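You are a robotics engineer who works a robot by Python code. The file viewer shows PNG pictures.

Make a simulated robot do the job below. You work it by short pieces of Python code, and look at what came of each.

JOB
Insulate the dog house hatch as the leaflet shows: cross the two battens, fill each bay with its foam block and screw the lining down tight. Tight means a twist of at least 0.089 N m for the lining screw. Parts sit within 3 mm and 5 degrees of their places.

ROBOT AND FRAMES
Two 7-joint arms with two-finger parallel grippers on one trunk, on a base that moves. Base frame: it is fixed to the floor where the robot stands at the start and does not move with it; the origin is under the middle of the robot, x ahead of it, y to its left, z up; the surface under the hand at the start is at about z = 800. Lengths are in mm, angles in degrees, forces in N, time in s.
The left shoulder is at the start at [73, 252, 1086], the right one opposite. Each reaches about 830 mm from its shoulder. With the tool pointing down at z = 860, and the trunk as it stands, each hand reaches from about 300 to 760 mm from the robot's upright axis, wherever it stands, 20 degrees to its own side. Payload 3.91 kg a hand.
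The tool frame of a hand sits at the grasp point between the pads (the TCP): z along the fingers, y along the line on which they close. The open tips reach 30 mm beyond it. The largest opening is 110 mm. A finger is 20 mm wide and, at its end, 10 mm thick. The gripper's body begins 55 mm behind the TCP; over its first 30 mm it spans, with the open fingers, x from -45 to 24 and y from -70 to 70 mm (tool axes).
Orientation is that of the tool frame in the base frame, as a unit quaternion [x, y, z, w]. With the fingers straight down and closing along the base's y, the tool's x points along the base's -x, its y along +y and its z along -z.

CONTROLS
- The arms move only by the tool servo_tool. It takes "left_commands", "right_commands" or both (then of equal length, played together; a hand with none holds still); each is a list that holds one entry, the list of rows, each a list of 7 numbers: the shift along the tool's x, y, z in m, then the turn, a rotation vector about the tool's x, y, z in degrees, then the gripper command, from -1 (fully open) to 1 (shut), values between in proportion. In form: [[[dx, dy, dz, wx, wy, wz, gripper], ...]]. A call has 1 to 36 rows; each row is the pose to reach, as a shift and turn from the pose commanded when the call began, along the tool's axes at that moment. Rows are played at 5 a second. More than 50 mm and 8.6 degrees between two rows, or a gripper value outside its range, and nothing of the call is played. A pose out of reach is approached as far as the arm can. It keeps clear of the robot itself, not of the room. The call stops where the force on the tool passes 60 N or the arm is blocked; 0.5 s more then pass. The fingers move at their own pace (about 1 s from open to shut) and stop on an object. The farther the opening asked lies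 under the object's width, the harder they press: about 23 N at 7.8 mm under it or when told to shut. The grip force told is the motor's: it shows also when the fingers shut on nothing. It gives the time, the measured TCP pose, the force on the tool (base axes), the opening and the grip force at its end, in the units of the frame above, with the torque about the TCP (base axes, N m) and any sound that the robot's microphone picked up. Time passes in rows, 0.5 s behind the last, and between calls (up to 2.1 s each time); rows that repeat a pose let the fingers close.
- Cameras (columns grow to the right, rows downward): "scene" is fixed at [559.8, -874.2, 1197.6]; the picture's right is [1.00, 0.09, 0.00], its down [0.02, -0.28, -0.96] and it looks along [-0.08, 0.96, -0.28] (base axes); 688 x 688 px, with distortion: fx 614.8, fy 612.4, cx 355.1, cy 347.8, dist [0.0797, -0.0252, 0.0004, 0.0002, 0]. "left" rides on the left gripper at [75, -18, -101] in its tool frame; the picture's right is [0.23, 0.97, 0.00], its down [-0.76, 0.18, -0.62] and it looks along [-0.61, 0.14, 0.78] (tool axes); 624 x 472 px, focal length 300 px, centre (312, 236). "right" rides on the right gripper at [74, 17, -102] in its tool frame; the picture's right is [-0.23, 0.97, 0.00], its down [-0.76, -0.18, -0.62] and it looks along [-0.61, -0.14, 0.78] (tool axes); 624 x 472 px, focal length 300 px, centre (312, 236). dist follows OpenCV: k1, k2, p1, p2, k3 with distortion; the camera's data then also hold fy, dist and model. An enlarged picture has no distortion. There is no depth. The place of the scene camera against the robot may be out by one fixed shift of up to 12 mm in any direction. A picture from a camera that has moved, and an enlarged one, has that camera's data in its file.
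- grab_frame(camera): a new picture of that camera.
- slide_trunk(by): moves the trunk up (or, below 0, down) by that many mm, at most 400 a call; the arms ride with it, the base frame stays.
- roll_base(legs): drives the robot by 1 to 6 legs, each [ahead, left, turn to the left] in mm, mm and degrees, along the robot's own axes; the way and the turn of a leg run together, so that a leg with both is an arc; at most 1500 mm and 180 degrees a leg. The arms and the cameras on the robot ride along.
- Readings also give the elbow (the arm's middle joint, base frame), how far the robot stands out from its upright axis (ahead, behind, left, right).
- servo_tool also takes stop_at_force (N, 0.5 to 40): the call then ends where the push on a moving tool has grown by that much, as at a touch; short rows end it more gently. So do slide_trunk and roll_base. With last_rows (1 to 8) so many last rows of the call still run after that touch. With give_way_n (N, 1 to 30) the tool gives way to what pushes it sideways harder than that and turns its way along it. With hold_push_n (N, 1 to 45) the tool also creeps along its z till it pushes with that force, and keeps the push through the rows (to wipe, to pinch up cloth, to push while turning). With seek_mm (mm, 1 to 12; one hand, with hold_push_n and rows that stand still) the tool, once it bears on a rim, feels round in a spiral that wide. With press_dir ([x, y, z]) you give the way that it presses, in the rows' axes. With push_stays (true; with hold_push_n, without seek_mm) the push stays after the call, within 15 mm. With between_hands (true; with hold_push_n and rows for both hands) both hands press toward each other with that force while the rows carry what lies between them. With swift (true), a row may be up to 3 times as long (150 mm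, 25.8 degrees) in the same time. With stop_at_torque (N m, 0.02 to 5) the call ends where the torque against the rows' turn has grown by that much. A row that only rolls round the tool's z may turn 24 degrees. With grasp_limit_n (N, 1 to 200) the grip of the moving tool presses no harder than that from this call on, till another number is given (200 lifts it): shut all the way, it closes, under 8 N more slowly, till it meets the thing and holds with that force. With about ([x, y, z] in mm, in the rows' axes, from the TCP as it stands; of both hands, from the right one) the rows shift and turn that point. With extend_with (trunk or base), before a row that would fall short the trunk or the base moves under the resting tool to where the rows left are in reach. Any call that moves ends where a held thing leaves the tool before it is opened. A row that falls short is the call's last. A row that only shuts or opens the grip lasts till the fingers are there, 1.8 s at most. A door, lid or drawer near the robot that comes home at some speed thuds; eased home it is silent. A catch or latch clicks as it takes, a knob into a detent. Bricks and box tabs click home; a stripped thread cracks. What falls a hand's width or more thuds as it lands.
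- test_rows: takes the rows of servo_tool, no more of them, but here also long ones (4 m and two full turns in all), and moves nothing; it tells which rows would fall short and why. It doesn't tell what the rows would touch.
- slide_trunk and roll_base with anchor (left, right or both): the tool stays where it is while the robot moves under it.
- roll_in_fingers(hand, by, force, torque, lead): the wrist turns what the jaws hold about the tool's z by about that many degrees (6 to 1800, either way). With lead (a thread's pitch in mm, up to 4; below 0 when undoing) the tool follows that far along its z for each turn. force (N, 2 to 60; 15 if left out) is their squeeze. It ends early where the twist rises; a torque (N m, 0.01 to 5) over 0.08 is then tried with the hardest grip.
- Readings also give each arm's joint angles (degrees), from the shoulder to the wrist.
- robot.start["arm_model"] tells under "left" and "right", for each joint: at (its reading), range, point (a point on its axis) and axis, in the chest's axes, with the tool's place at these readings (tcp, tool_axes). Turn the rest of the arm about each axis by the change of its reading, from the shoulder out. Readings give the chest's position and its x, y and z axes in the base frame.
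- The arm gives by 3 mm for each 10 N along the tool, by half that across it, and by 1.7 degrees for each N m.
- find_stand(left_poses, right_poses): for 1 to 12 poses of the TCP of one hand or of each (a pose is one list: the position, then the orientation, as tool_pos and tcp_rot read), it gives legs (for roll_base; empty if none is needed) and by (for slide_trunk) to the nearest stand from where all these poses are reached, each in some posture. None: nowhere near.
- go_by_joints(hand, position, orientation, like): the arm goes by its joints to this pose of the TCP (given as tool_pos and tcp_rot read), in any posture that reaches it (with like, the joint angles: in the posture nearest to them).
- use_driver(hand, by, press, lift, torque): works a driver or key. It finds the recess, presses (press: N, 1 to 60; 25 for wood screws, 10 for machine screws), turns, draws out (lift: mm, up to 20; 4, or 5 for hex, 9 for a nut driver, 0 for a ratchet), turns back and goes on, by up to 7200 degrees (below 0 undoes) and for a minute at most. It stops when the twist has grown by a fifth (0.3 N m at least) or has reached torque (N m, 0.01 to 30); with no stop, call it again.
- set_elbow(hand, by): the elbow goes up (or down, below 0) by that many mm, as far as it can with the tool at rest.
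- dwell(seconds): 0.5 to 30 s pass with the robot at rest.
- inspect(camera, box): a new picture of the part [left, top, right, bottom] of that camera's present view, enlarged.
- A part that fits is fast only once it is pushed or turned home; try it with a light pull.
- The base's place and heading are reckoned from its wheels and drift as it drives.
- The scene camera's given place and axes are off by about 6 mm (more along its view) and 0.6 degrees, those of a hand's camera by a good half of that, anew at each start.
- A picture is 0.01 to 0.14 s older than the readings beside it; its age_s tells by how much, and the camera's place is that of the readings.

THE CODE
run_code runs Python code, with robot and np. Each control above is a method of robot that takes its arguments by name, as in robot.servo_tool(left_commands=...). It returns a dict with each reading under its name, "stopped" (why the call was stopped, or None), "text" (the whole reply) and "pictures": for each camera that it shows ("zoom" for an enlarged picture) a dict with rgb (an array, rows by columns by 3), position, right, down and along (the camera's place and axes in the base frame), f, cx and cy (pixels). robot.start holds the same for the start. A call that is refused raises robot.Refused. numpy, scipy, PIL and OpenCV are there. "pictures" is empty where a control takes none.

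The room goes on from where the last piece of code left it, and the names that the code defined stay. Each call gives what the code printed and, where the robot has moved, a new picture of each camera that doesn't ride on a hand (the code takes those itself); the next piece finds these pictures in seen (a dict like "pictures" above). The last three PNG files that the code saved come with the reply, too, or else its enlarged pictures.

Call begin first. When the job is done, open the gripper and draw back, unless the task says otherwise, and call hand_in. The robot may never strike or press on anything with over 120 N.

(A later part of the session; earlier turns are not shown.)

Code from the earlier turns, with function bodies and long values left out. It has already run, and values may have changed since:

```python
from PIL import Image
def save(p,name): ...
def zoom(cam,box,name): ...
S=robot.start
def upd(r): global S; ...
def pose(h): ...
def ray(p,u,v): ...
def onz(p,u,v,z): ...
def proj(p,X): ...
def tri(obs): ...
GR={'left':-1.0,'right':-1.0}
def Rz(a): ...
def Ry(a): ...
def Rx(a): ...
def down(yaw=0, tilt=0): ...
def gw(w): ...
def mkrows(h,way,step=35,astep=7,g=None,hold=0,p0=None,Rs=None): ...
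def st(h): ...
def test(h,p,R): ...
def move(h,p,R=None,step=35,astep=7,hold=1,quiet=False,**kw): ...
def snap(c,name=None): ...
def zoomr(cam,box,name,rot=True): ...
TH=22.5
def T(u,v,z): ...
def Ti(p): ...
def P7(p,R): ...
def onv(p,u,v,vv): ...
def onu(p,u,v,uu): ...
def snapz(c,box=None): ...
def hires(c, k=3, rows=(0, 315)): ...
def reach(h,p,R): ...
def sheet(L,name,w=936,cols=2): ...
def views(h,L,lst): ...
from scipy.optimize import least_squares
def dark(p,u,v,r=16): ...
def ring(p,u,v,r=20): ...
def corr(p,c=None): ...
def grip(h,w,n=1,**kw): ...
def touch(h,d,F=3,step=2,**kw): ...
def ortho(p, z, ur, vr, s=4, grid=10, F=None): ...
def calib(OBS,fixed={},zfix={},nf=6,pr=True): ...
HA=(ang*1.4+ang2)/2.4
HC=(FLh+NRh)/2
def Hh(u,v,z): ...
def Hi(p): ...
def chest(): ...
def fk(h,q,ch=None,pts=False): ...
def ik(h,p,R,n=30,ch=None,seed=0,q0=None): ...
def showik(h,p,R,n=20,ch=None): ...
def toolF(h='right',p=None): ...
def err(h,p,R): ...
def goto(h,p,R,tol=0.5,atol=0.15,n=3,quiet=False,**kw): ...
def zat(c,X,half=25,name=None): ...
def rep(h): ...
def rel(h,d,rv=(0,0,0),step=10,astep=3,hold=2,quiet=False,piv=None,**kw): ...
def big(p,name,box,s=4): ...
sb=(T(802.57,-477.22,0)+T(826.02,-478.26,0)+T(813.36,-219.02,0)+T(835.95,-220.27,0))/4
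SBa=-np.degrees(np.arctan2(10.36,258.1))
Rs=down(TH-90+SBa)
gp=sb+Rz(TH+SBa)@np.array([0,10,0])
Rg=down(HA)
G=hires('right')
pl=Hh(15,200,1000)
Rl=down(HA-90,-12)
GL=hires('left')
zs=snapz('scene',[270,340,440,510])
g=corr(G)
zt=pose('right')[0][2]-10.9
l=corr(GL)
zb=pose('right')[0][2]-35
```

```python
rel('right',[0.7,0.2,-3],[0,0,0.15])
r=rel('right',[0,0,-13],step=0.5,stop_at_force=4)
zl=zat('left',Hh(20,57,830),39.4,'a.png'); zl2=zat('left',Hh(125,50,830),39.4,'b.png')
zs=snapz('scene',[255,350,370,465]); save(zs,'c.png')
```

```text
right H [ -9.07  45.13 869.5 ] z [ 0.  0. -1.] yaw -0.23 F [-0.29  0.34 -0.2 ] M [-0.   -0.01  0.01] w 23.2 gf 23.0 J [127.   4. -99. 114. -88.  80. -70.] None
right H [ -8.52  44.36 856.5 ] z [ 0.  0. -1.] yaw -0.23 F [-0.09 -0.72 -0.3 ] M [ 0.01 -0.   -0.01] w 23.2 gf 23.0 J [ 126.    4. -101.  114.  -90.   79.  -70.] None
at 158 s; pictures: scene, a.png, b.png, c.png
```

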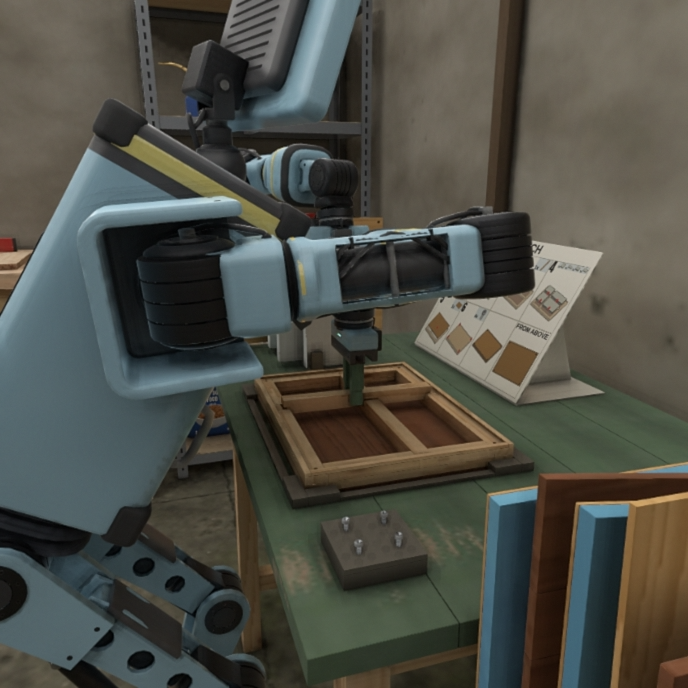

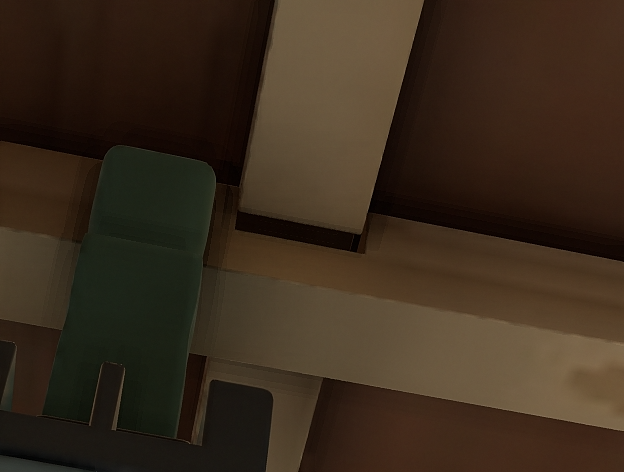

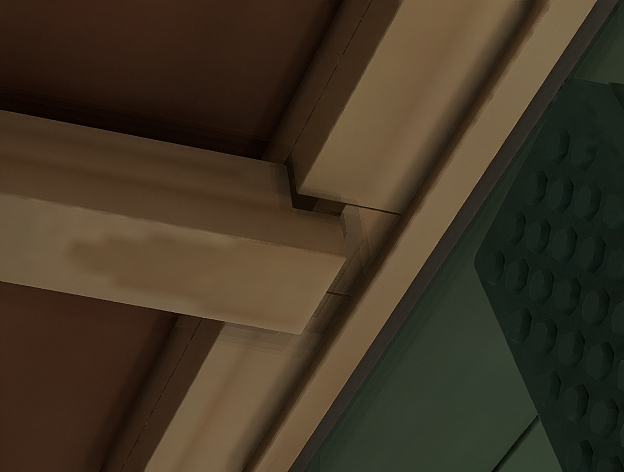

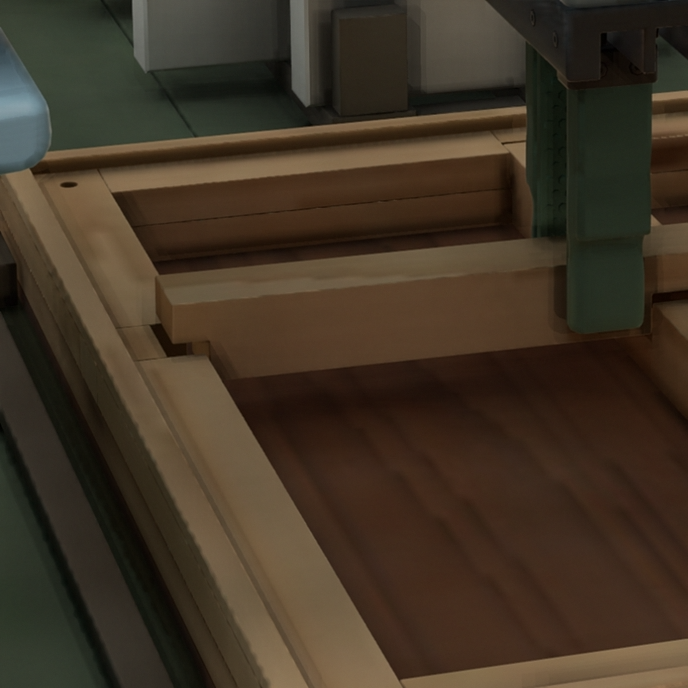

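```python
r=rel('right',[0,0,-18],step=0.55,stop_at_force=5)
zl=zat('left',Hh(20,57,830),39.4,'a.png'); zl2=zat('left',Hh(125,50,830),39.4,'b.png')
zs=snapz('scene',[255,350,370,465]); save(zs,'c.png')
```

```text
>> ["stopped in row 9 (right hand): the force on the tool changed by as much as was asked; the commanded pose now lies on the row's line, as far along as the tool got"]
right H [ -9.41  43.54 853.1 ] z [ 0. -0. -1.] yaw -0.09 F [-0.42  0.29  1.4 ] M [-0.02 -0.18  0.01] w 23.2 gf 22.7 J [ 126.    4. -101.  114.  -90.   79.  -70.] stopped in row 9 (right hand): the force on the tool changed by as much as was asked; the commanded pose now lies on the row's line, as far along as the tool got
at 160 s; pictures: scene, a.png, b.png, c.png
```

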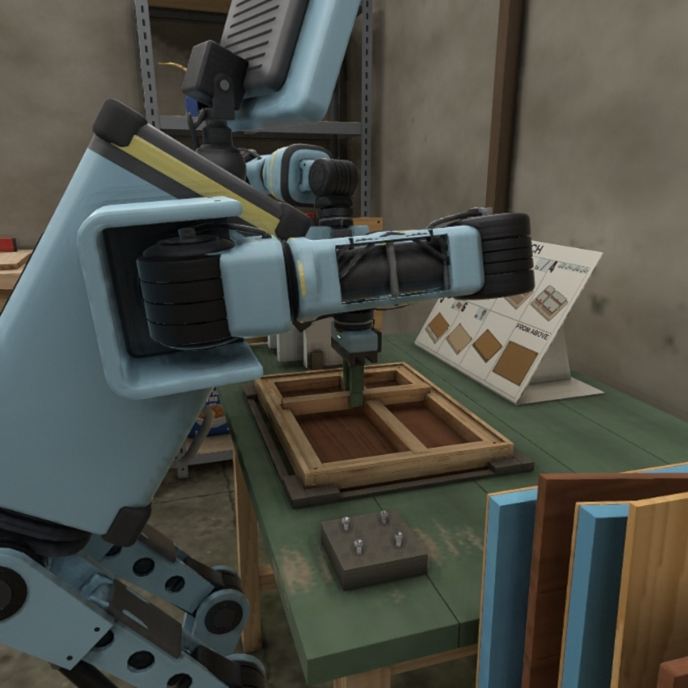

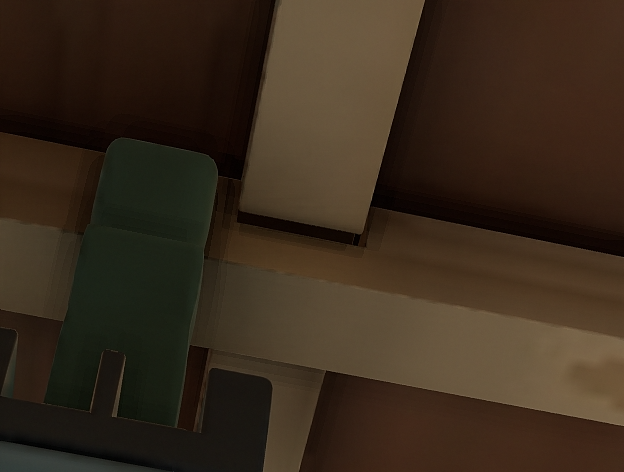

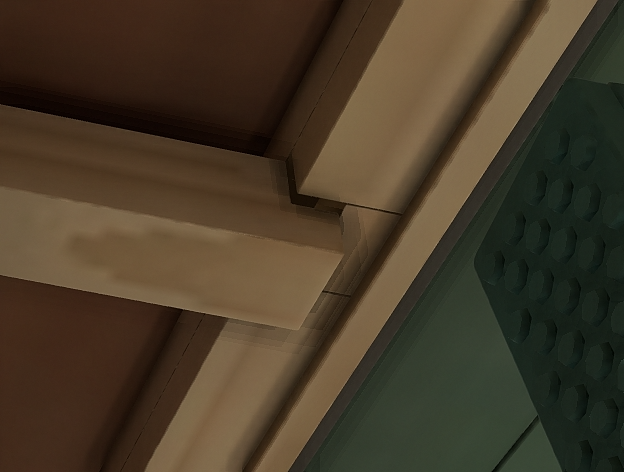

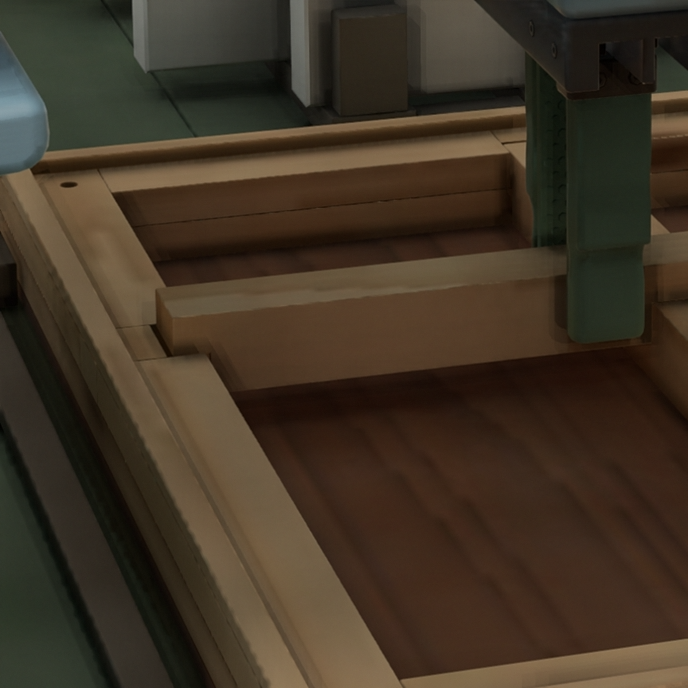

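```python
rel('right',[0,0.9,0],[0,0,0.1])
r=rel('right',[0,0,-15],step=0.5,stop_at_force=6)
zl=zat('left',Hh(20,57,830),39.4,'a.png'); zl2=zat('left',Hh(125,50,830),39.4,'b.png')
zs=snapz('scene',[255,350,370,465]); save(zs,'c.png')
```

```text
right H [ -8.58  44.49 853.4 ] z [ 0. -0. -1.] yaw -0.09 F [-0.17  0.62  0.4 ] M [-0.   -0.13 -0.02] w 23.2 gf 22.7 J [ 125.    4. -101.  114.  -90.   79.  -70.] None
  >> ["stopped in row 28 (right hand): the force on the tool changed by as much as was asked; the commanded pose now lies on the row's line, as far along as the tool got"]
right H [ -9.59  44.92 841.9 ] z [ 0. -0. -1.] yaw -0.09 F [ 0.16 -0.39  0.  ] M [ 0.02  0.01 -0.01] w 23.2 gf 22.7 J [ 124.    4. -102.  113.  -92.   78.  -70.] stopped in row 28 (right hand): the force on the tool changed by as much as was asked; the commanded pose now lies on the row's line, as far along as the tool got
at 167 s; pictures: scene, a.png, b.png, c.png
```

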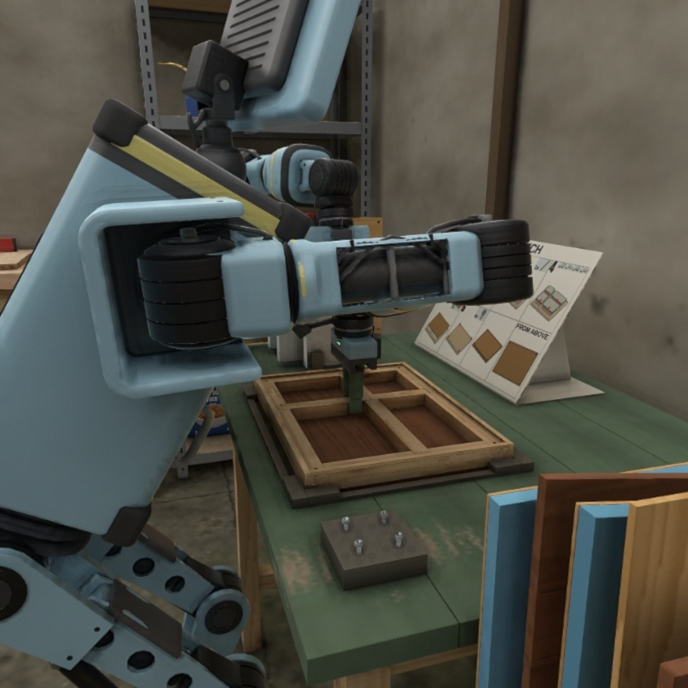

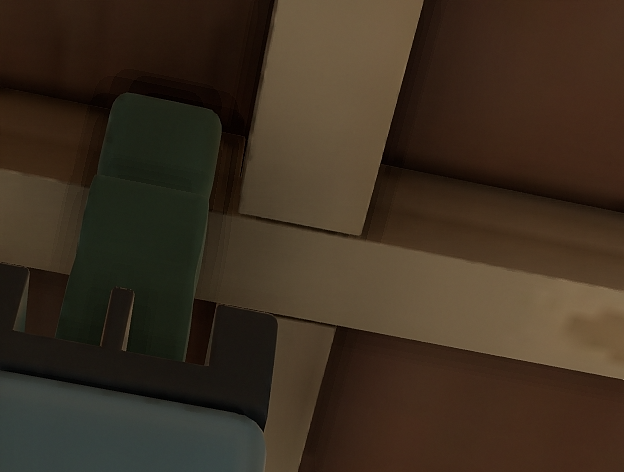

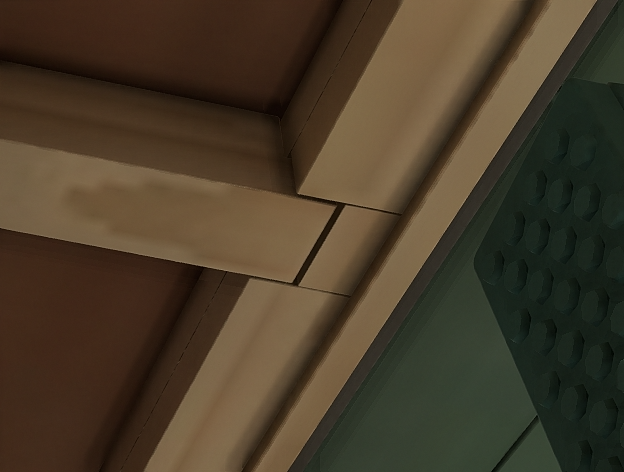

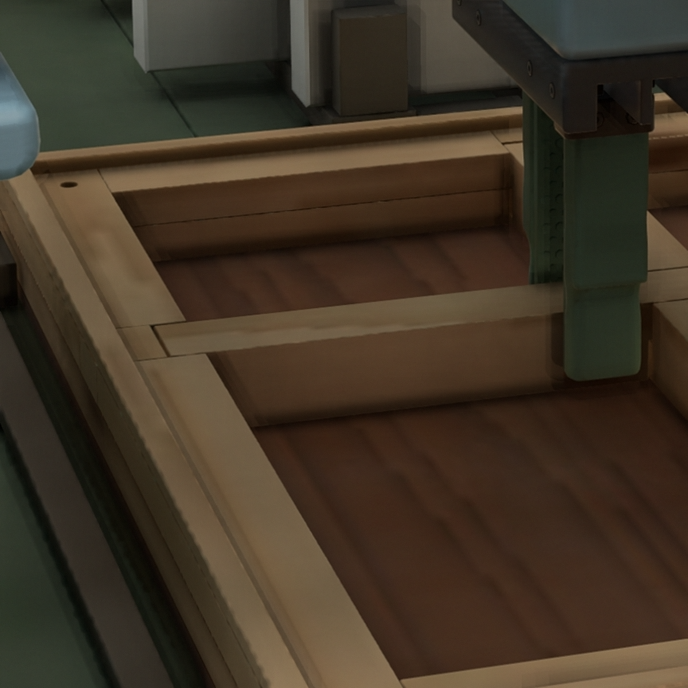

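```python
r=rel('right',[0,0,-6],step=0.5,stop_at_force=15)
grip('right',50,2)
rel('right',[0,0,70],step=25)
move('right',Hh(20,-200,1020),down(HA),quiet=True)
GR['right']=-1
VF=[]
for (p,R) in [(Hh(10,300,1150),down(HA-20)),(Hh(-30,400,1190),down(HA-10,0))]:
    ok,tx=reach('left',p,R); print(tx)
    if ok: move('left',p,R,hold=2); VF.append(hires('left'))
for i,p in enumerate(VF): save(p,'ab'[i]+'.png')
```

```text
>> ["stopped in row 13 (right hand): the force on the tool changed by as much as was asked; the commanded pose now lies on the row's line, as far along as the tool got"]
right H [ -9.28  44.9  841.8 ] z [ 0. -0. -1.] yaw -0.09 F [-0.36 -0.61  0.4 ] M [ 0.02 -0.02  0.01] w 23.2 gf 22.8 J [ 124.    4. -102.  113.  -92.   78.  -70.] stopped in row 13 (right hand): the force on the tool changed by as much as was asked; the commanded pose now lies on the row's line, as far along as the tool got
right pos [488.   99.8 841.9] z [ 0.  0. -1.] y [-0.39  0.92 -0.  ] F [0.7, 0.2, -0.8] M [-0.01, -0.02, 0.01] w 50.4 gf 0.1 J [124.1, 4.1, -102.0, 113.4, -91.7, 77.9, -70.2] stop None
right H [ -8.95  46.71 911.2 ] z [ 0. -0. -1.] yaw -0.09 F [ 0.05  0.63 -0.3 ] M [ 0.01 -0.02 -0.01] w 50.4 gf 0.2 J [130.   5. -94. 114. -83.  83. -71.] None
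every row is in reach
left pos [ 409.6  343.  1148.6] z [ 0. -0. -1.] y [-0.05  1.   -0.  ] F [-0.4, 0.3, 0.8] M [0.02, -0.01, 0.04] w 110.1 gf 0.0 J [-1.5, 118.7, 70.2, 116.7, 128.3, -106.1, 35.6] stop None
every row is in reach
left pos [ 329.6  421.5 1190.3] z [ 0. -0. -1.] y [-0.22  0.98 -0.  ] F [0.2, -0.6, -0.5] M [0.01, 0.0, -0.01] w 110.1 gf 0.0 J [31.6, 112.5, 40.1, 110.6, 129.4, -115.6, 27.1] stop None
at 179 s; pictures: scene, a.png, b.png
```

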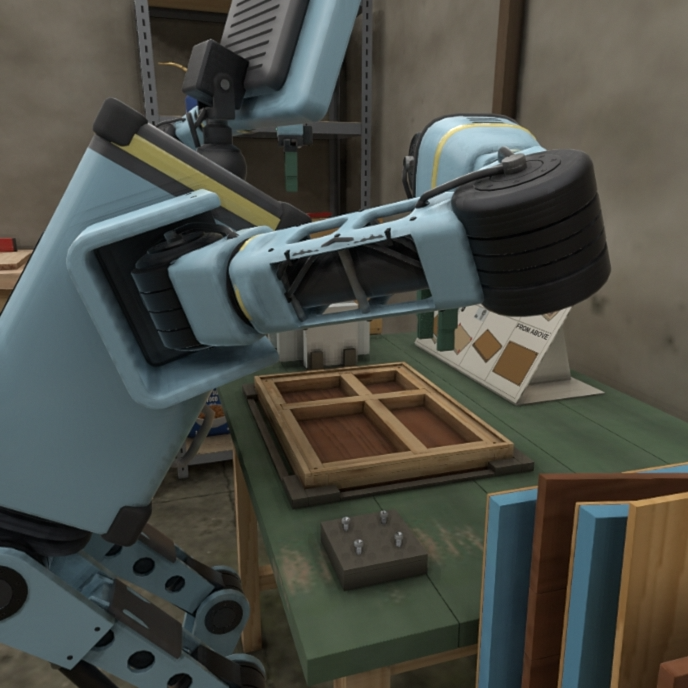

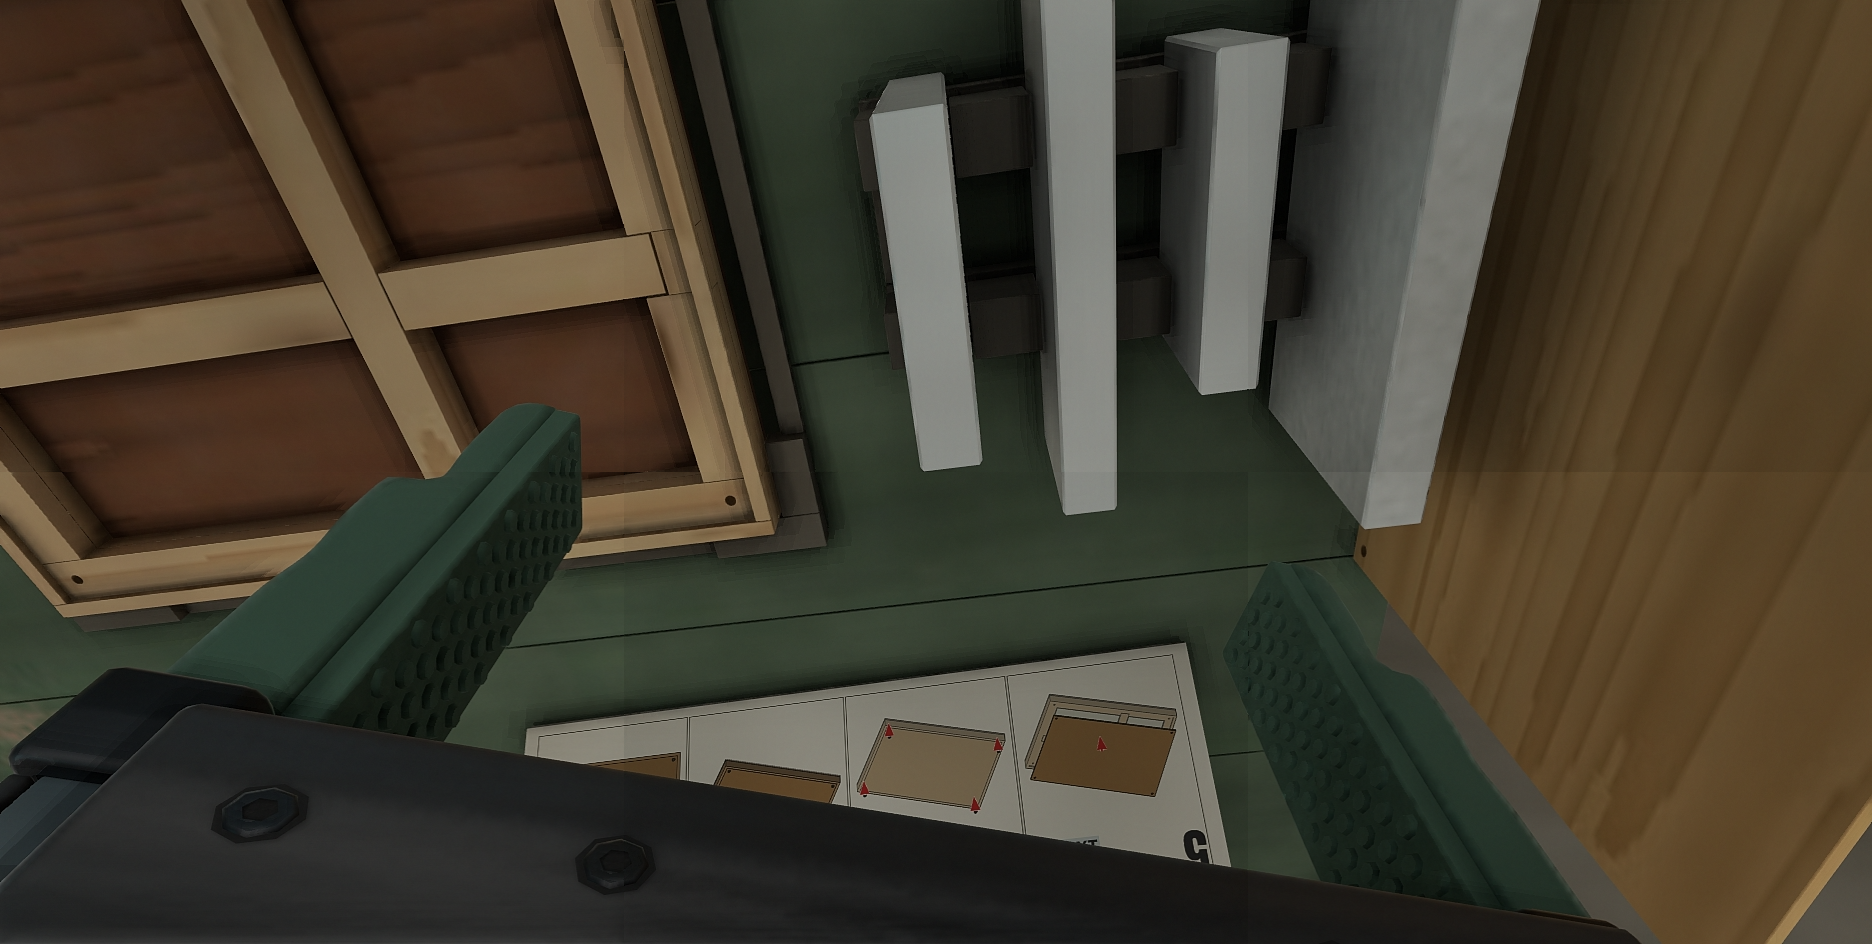

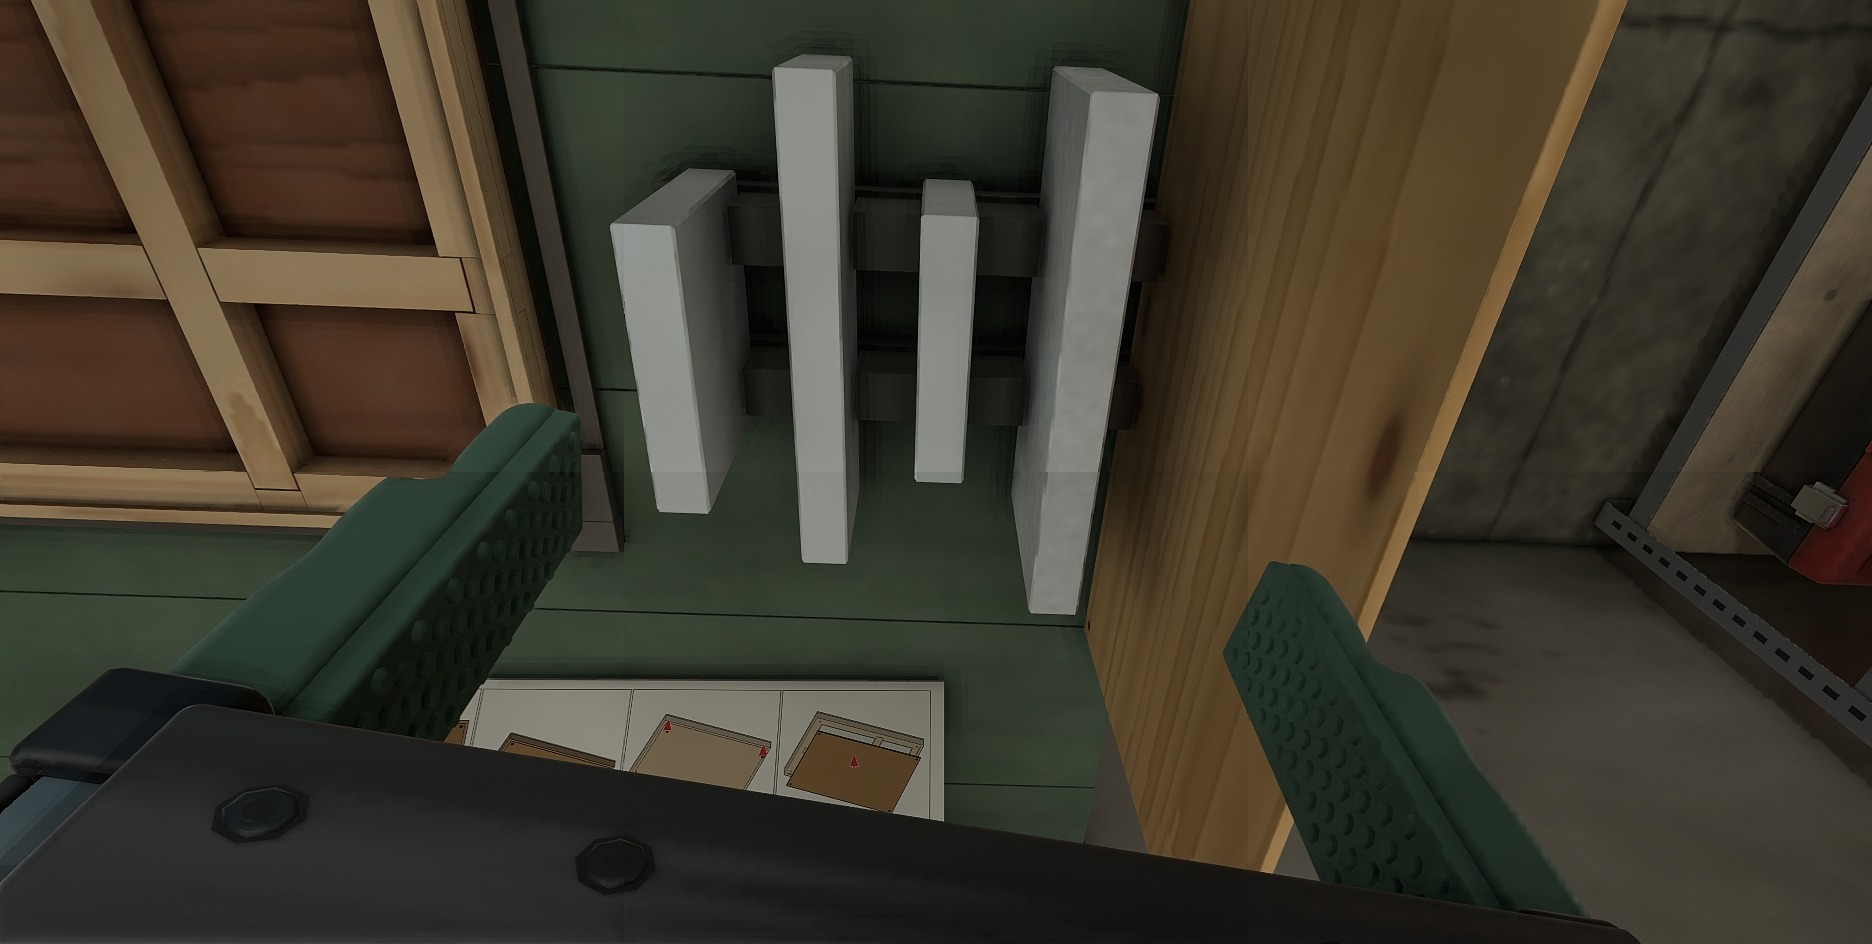

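```python
a,b=corr(VF[0]),corr(VF[1])
def plane(p,q1,q2):
    o,d1=ray(p,*q1); _,d2=ray(p,*q2); n=np.cross(d1,d2); return o,n/np.linalg.norm(n)
def hit(p,uv,pl):
    o,d=ray(p,*uv); return o+d*((pl[0]-o)@pl[1])/(d@pl[1])
for qa,qb in [(((1872,798),(1767,944)),((1605,0),(1262,873))),(((1872,822),(1784,944)),((1627,0),(1276,873)))]:
    pl=plane(b,*qb); print([Hi(hit(a,q,pl)) for q in qa])
print([Hi(onz(b,u,v,1102)) for u,v in [(1605,0),(1262,873),(1627,0),(1276,873)]])
print([Hi(onz(b,u,v,821)) for u,v in [(1190,0),(1086,625)]])
print('D top',[Hi(onz(b,u,v,945)) for u,v in [(1090,92),(1159,94),(1029,613),(1077,614)]])
print('peg',Hi(tri([(a,1176,152),(b,915,271)])[0]),Hi(tri([(a,1027,168),(b,738,264)])[0]))
def lay(phi,s,yaw=0):
    z=np.array([np.cos(np.radians(phi)),0,-np.sin(np.radians(phi))]); x=np.array([0,s,0.]); y=np.cross(z,x)
    return Rz(HA+yaw)@np.c_[x,y,z]
def chest_at(u,v,dz=0,head=0):
    C=Rz(HA+head)@Ry(30.8); return Hh(u,v,0)+Rz(HA+head)@np.array([55,0,1096+dz]),C
print(Hi([198.6,-76.2,0]))
ch=chest_at(-600,40)
for nm,p,R in [('gA',Hh(20,298,952),down(HA)),('gC',Hh(20,406,914),down(HA)),('layC+',Hh(28,113,872),lay(35,1)),('layC-',Hh(28,113,872),lay(35,-1)),('layA+',Hh(-125,113,868),lay(25,1)),('layA-',Hh(-125,113,868),lay(25,-1)),('layB+',Hh(28,-68,872),lay(35,1))]:
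    print(nm); showik('left',p,R,10,ch)
```

```text
[array([ 121.22,  520.67, 1092.44]), array([ 179.79,  521.43, 1092.76])]
[array([ 130.9 ,  525.92, 1091.9 ]), array([ 180.54,  526.46, 1092.64])]
[array([-108.16,  511.29, 1102.  ]), array([ 113.17,  514.91, 1102.  ]), array([-108.36,  515.01, 1102.  ]), array([ 112.95,  519.42, 1102.  ])]
[array([-105.84,  504.51,  821.  ]), array([203.04, 509.7 , 821.  ])]
D top [array([-80.51, 449.69, 945.  ]), array([-81.14, 472.01, 945.  ]), array([117.65, 453.19, 945.  ]), array([117.08, 475.31, 945.  ])]
peg [ -1.39 395.08 847.08] [-17.33 330.77 932.47]
[-344.29   -5.06    0.  ]
gA
[ 153.  -23.  141.   73. -132.  -69.  -28.] margin 0 elbow [-250.  179. 1233.] wrist [  20.  298. 1142.]
[ -41.  147.   68.   73.  -72.   84. -145.] margin 0 elbow [-246.  452. 1167.] wrist [  20.  298. 1142.]
[ 129.   35.  -94.   73.  -84.   93. -143.] margin 22 elbow [-242.  460. 1124.] wrist [  20.  298. 1142.]
[ 115.   34.  -69.   73.   80. -105.   37.] margin 10 elbow [-236.  453. 1067.] wrist [  20.  298. 1142.]
gC
[ 138.  -18.  118.   70. -114.  -76.  -45.] margin 5 elbow [-213.  215. 1168.] wrist [  20.  406. 1104.]
[ -41.  138.   60.   70.  -71.   79. -158.] margin 9 elbow [-271.  495. 1154.] wrist [  20.  406. 1104.]
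[ 119.   45.  -84.   70.  -93.   94. -155.] margin 17 elbow [-271.  506. 1083.] wrist [  20.  406. 1104.]
[116.  45. -77.  70.  83. -97.  24.] margin 18 elbow [-270.  504. 1069.] wrist [  20.  406. 1104.]
layC+
[ 129.   19. -119.  102.   32.  -67.   18.] margin 28 elbow [-207.  378. 1119.] wrist [-128.  113.  981.]
[  97.   24.  -79.  102. -164.   80.  167.] margin 0 elbow [-236.  401.  965.] wrist [-128.  113.  981.]
[ 132.   18. -122.  102. -147.   66. -160.] margin 12 elbow [-206.  371. 1130.] wrist [-128.  113.  981.]
[ 67.   7. -40. 102.  -7. -83. -50.] margin 30 elbow [-311.  311.  832.] wrist [-128.  113.  981.]
layC-
[ 58.  -8. -25. 102. 162.  80. -67.] margin 2 elbow [-351.  236.  808.] wrist [-128.  113.  981.]
[ 106.   25.  -90.  102. -159.   78.   -5.] margin 5 elbow [-224.  405. 1006.] wrist [-128.  113.  981.]
layA+
[ 26. -13. -32. 131. -37. -69. -75.] margin 10 elbow [-527.  204.  763.] wrist [-297.  113.  948.]
[ 137.    8. -134.  131. -156.   94. -129.] margin 8 elbow [-203.  318. 1159.] wrist [-297.  113.  948.]
layA-
[ 45.  10. -48. 131. 150.  87. -48.] margin 13 elbow [-428.  327.  769.] wrist [-297.  113.  948.]
[ 129.   15. -127.  131. -162.   98.   40.] margin 2 elbow [-201.  355. 1114.] wrist [-297.  113.  948.]
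[ 116.   22. -114.  131.   10. -102. -155.] margin 13 elbow [-212.  393. 1046.] wrist [-297.  113.  948.]
layB+
[111.  -6. -96.  74.  26. -78.   1.] margin 17 elbow [-206.  227. 1025.] wrist [-128.  -68.  981.]
[ 102.   -6.  -85.   74. -164.   81.  172.] margin 0 elbow [-216.  227.  983.] wrist [-127.  -68.  981.]
[ 128.  -11. -119.   74. -135.   67. -163.] margin 9 elbow [-207.  201. 1110.] wrist [-128.  -68.  981.]
[ 86. -11. -63.  74.  -4. -83. -26.] margin 12 elbow [-255.  205.  913.] wrist [-128.  -68.  981.]
at 179 s; pictures: none, as the robot has not moved
```

```python
move('left',Hh(0,300,1170),down(HA-10),quiet=True)
r=upd(robot.roll_base(legs=[[-236,-32,0]]))
r=upd(robot.slide_trunk(by=80))
print(r['text'])
print(Hi(list(S['robot x, y, heading'][:2])+[0]),Hi(S['chest position']))
for h in ('left','right'): rep(h); print(Hi(S[h+'_elbow']))
L=showik('left',Hh(-150,250,1150),down(HA),14)
```

```text
t: 183.7
left_tool_pos: [189.0, 211.1, 1251.5]
left_tcp_rot: [-0.115, 0.993, 0.0, -0.002]
left_wrist_force: [0.5, -0.2, 0.4]
left_moment: [-0.01, -0.04, -0.01]
left_width: 110.1
left_finger_force: 0.0
left_joint angles: [18.4, 133.9, 34.3, 112.6, 139.9, -92.4, 29.1]
left_elbow: [-112.5, 276.8, 1407.4]
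right_tool_pos: [404.5, -238.1, 1098.9]
right_tcp_rot: [-0.199, 0.98, 0.003, -0.001]
right_wrist_force: [0.7, 0.1, -0.2]
right_moment: [0.01, 0.01, -0.04]
right_width: 50.4
right_finger_force: 0.0
right_joint angles: [106.7, 45.1, -57.0, 127.5, -76.1, 114.8, -95.1]
right_elbow: [461.9, -507.6, 1153.8]
trunk travel left (down, up): [-428.0, 86.0]
robot x, y, heading: [-13.0, -204.2, 23.8]
stands out: [416.0, 280.0, 561.0, 546.0]
chest position: [22.2, -189.3, 1175.8]
chest axes: [[0.8377, 0.3695, -0.4021], [-0.4035, 0.915, 0.0001], [0.3679, 0.1622, 0.9156]]
[-588.97  -40.95    0.  ] [-550.75  -40.87 1175.8 ]
left H [-241.69  263.47 1251.5 ] z [-0.  0. -1.] yaw -9.61 F [ 0.38 -0.38  0.4 ] M [-0.02 -0.03 -0.01] w 110.1 gf 0.0 J [ 18. 134.  34. 113. 140. -92.  29.] None
[-494.09  440.98 1407.4 ]
right H [-217.31 -234.15 1098.9 ] z [-0.    0.01 -1.  ] yaw 0.13 F [ 0.68 -0.18 -0.2 ] M [ 0.01  0.01 -0.04] w 50.4 gf 0.0 J [107.  45. -57. 128. -76. 115. -95.] None
[-268.95 -504.82 1153.8 ]
[ -16.  129.   56.  108.  -60.   88. -133.] margin 18 elbow [-380.  455. 1334.] wrist [-150.  250. 1340.]
[ 139.   56.  -92.  108.  -70.  103. -126.] margin 12 elbow [-348.  472. 1258.] wrist [-150.  250. 1340.]
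[ 139.   56.  -92.  108.  110. -104.   54.] margin 11 elbow [-348.  472. 1258.] wrist [-150.  250. 1340.]
[ -7. 134.  43. 108. 126. -81.  42.] margin 13 elbow [-394.  437. 1368.] wrist [-150.  250. 1340.]
at 184 s; pictures: scene
```

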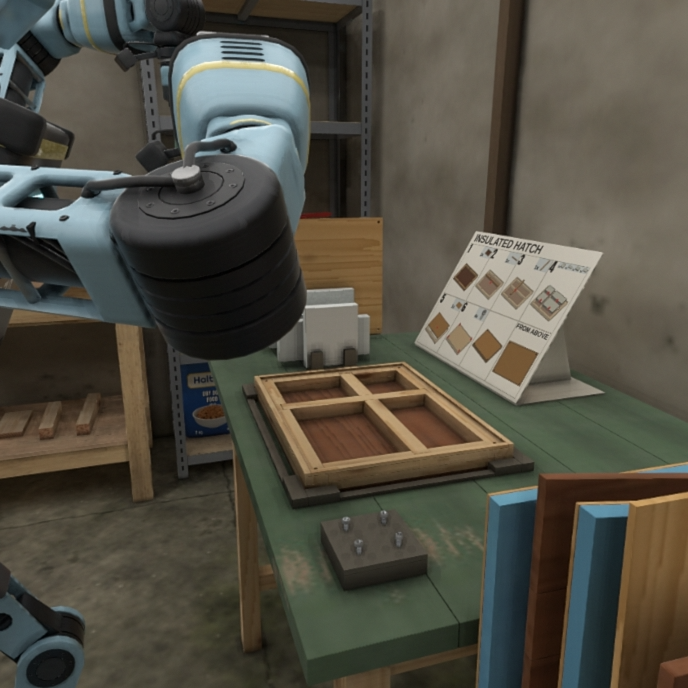

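```python
pt=Hh(-200,230,1200); Rt=down(HA,-10)
L=showik('left',pt,Rt,14)
try:
    r=upd(robot.go_by_joints(hand='left',position=[float(x) for x in pt],orientation=P7(pt,Rt)[3:],like=[139,56,-92,115,100,-100,55]))
    rep('left'); print(Hi(S['left_elbow']))
except robot.Refused as e: print(e)
```

```text
[  -3.  126.   56.  119.  -59.   87. -125.] margin 21 elbow [-429.  466. 1355.] wrist [-233.  230. 1387.]
[ 143.   58.  -83.  119.  -68.  105. -116.] margin 10 elbow [-369.  481. 1270.] wrist [-233.  230. 1387.]
[  2. 129.  50. 119. 123. -83.  53.] margin 18 elbow [-439.  459. 1370.] wrist [-233.  230. 1387.]
[ 143.   58.  -82.  119.  112. -105.   64.] margin 10 elbow [-368.  481. 1270.] wrist [-233.  230. 1387.]
left H [-200.08  229.57 1200.7 ] z [ 0.17 -0.   -0.99] yaw -0.00 F [-0.14 -0.59 -0.5 ] M [ 0.    0.01 -0.01] w 110.1 gf 0.1 J [ 142.   58.  -82.  120.  112. -105.   64.] None
[-367.3   481.36 1270.1 ]
at 189 s; pictures: scene
```

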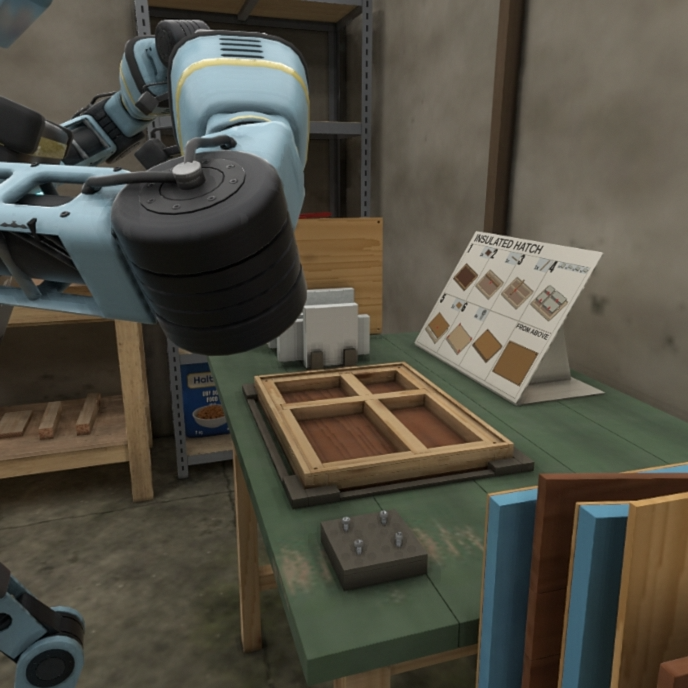

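```python
print(reach('left',Hh(-90,120,1090),down(HA-13,0)))
move('left',Hh(-90,120,1090),down(HA-13,0),hold=2)
GL=hires('left'); save(GL,'a.png')
GR['right']=-1
move('right',Hh(-110,-190,1080),down(HA+13,0),hold=2)
G=hires('right'); save(G,'b.png')
```

```text
(True, 'every row is in reach')
left pos [ 383.4  138.6 1088.7] z [-0.    0.01 -1.  ] y [-0.17  0.99  0.01] F [0.8, -0.8, 0.0] M [0.03, -0.05, 0.01] w 110.1 gf 0.0 J [128.8, 34.0, -91.3, 97.2, 103.3, -95.7, 49.6] stop None
right pos [ 487.7 -159.3 1080. ] z [-0.  0. -1.] y [-0.58  0.81  0.  ] F [0.3, 0.0, -0.8] M [0.0, -0.01, 0.0] w 109.9 gf 0.1 J [119.0, 36.8, -79.5, 104.1, -82.3, 102.2, -123.3] stop None
at 192 s; pictures: scene, a.png, b.png
```

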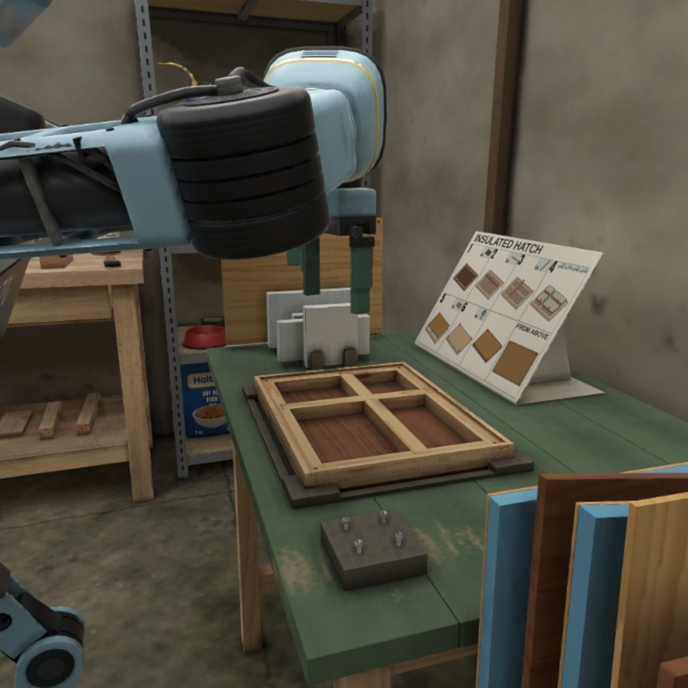

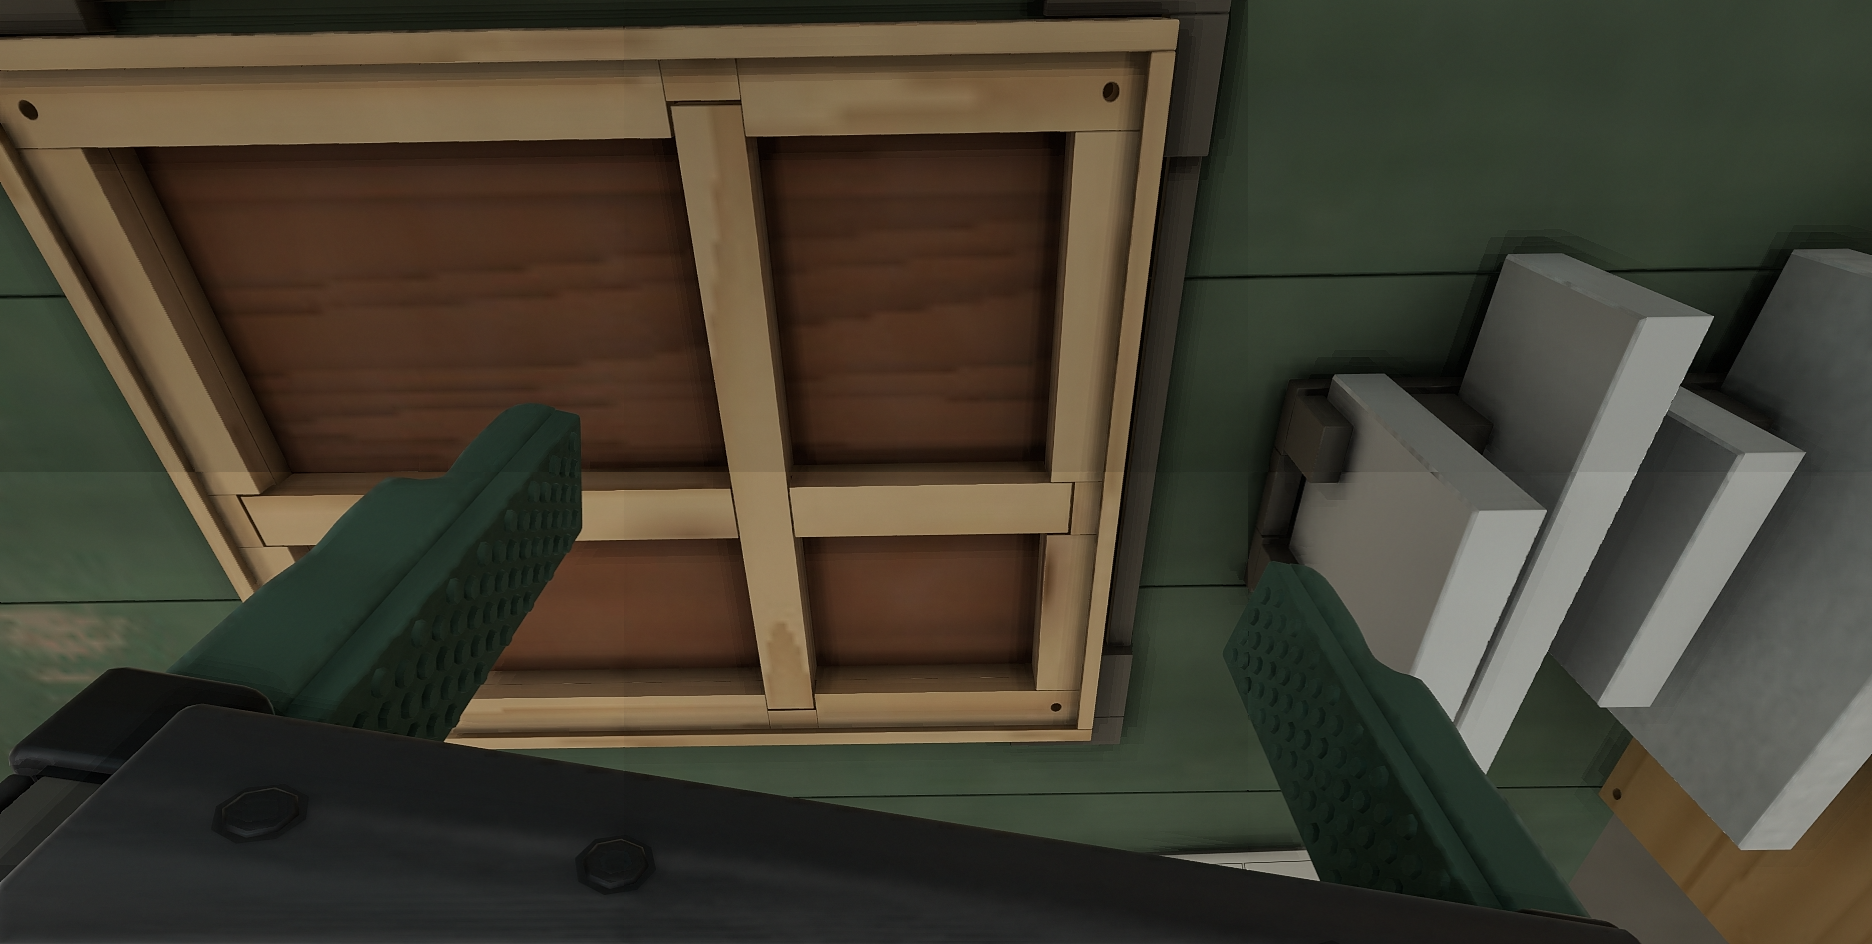

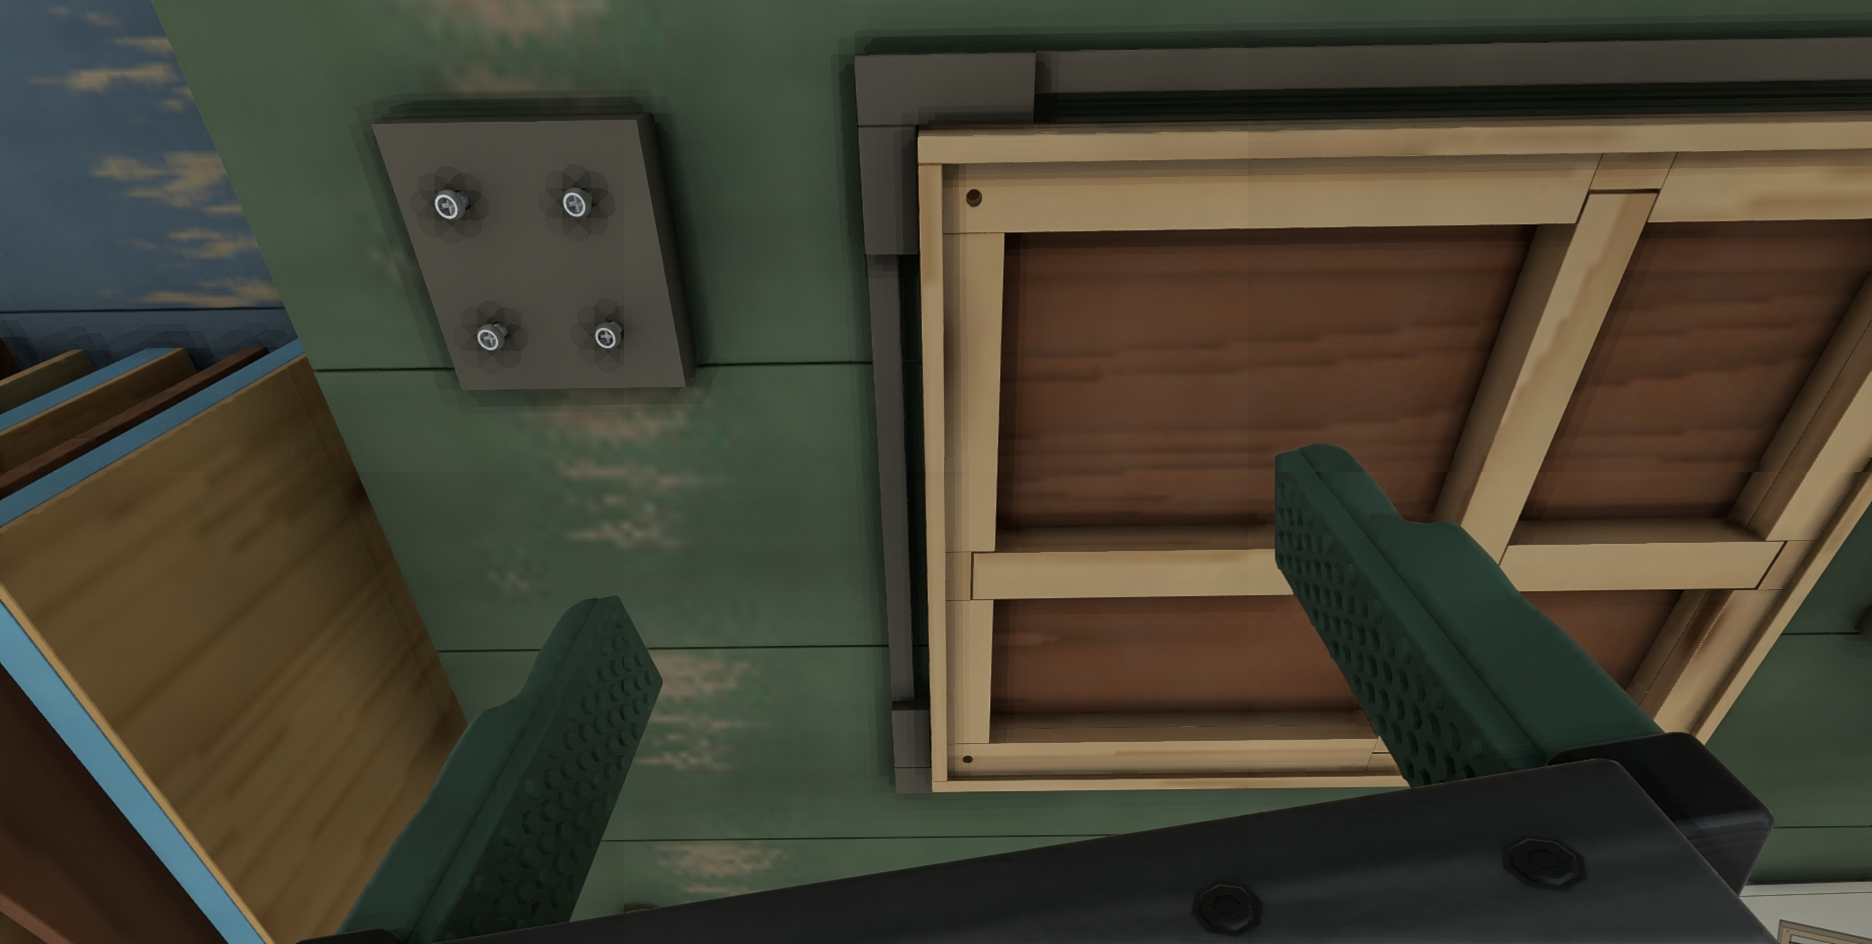

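```python
HOL=dict(NR=(-131.6,-181.2),NL=(-131.6,181.2),FR=(131.6,-181.2),FL=(131.6,181.2))
def fit2d(p,pts,z=830.2,freez=False):
    # pts: list of ((u,v[,z]),(px,py)); returns hatch centre, yaw, dz
    q=corr(p)
    def res(x):
        c=np.array([x[0],x[1],x[3] if freez else 0])
        return np.concatenate([proj(q,c+Rz(x[2])@np.array([m[0],m[1],m[2] if len(m)>2 else z]))[0]-px for m,px in pts])
    s=least_squares(res,[HC[0],HC[1],HA,0]); 
    print('centre H',Hi([s.x[0],s.x[1],0])[:2],'dyaw %.2f'%(s.x[2]-HA),'dz %.2f'%s.x[3],'res',s.fun)
    return s.x
ptsL=[(HOL['NR'],dark(GL,28,109)),(HOL['NL'],dark(GL,1111,91)),(HOL['FL'],dark(GL,1056,707)),((8,-170),(259,495)),((120,170),(1036,690)),((-120,170),(1073,132))]
xL=fit2d(GL,ptsL); fit2d(GL,ptsL,freez=True)
ptsR=[(HOL['NR'],dark(G,974,198)),(HOL['FR'],dark(G,967,759)),((8,170),(1756,540)),((-120,-170),(1005,233)),((-120,57),(1650,222))]
xR=fit2d(G,ptsR); fit2d(G,ptsR,freez=True)
for p in (GL,G):
    print(p['hand'],proj(corr(p),[p['tp']+p['tR']@np.array(x) for x in [(10,55,30),(-10,55,30),(10,-55,30),(-10,-55,30)]]).round().tolist())
```

```text
centre H [-1.97  2.55] dyaw 1.02 dz 0.00 res [-2.54 -0.48  0.03 -0.24 -0.23 -0.54  1.88  1.86 -0.63 -0.64  1.67  1.03]
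centre H [-1.94  2.47] dyaw 1.01 dz -0.45 res [-1.68 -0.65 -0.39 -0.13 -0.55 -0.98  2.27  1.39 -0.94 -1.08  1.31  1.07]
centre H [-1.83 -0.91] dyaw -0.05 dz 0.00 res [-0.04 -2.31 -0.4  -0.27  8.3   3.94 -0.22 -0.89 -6.15  1.55]
centre H [-1.65 -0.53] dyaw -0.03 dz -1.13 res [ 0.79 -2.06  0.37 -1.33  7.21  2.93  0.51 -0.78 -7.36  1.39]
left [[1271.0, 561.0], [1221.0, 655.0], [604.0, 415.0], [604.0, 531.0]]
right [[1265.0, 441.0], [1266.0, 551.0], [628.0, 581.0], [674.0, 670.0]]
at 192 s; pictures: none, as the robot has not moved
```

```python
FRM={'right':(np.array([xR[0],xR[1],0]),HA-0.03),'left':(np.array([xL[0],xL[1],0]),xL[2])}
def use(h):
    global HC,HA
    HC,HA=FRM[h]
use('right'); move('right',Hh(-170,-330,1120),down(HA+13,0),quiet=True)
use('left')
GR['left']=gw(36)
move('left',Hh(10,300,1060),down(HA),quiet=True)
print(reach('left',Hh(20,404,1010),down(HA)))
move('left',Hh(20,404,1010),down(HA),hold=2,step=20); rep('left'); print('elbow',Hi(S['left_elbow']))
GL=hires('left'); save(GL,'a.png')
Image.fromarray(ortho(GL,904,(-80,130),(320,490),s=5,grid=5,F=Hh)).save('b.png')
```

```text
(True, 'every row is in reach')
left pos [ 367.4  441.8 1013.5] z [ 0.  0. -1.] y [-0.41  0.91 -0.  ] F [-0.2, -0.5, -0.6] M [0.0, 0.03, -0.01] w 36.2 gf 0.0 J [120.2, 47.6, -95.1, 60.7, 93.9, -91.7, 13.1] stop None
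left H [  21.38  404.03 1013.5 ] z [ 0. -0. -1.] yaw 0.06 F [-0.39 -0.38 -0.6 ] M [ 0.01  0.03 -0.01] w 36.2 gf 0.0 J [120.  48. -95.  61.  94. -92.  13.] None
elbow [-282.39  445.23 1194.4 ]
at 199 s; pictures: scene, a.png, b.png
```

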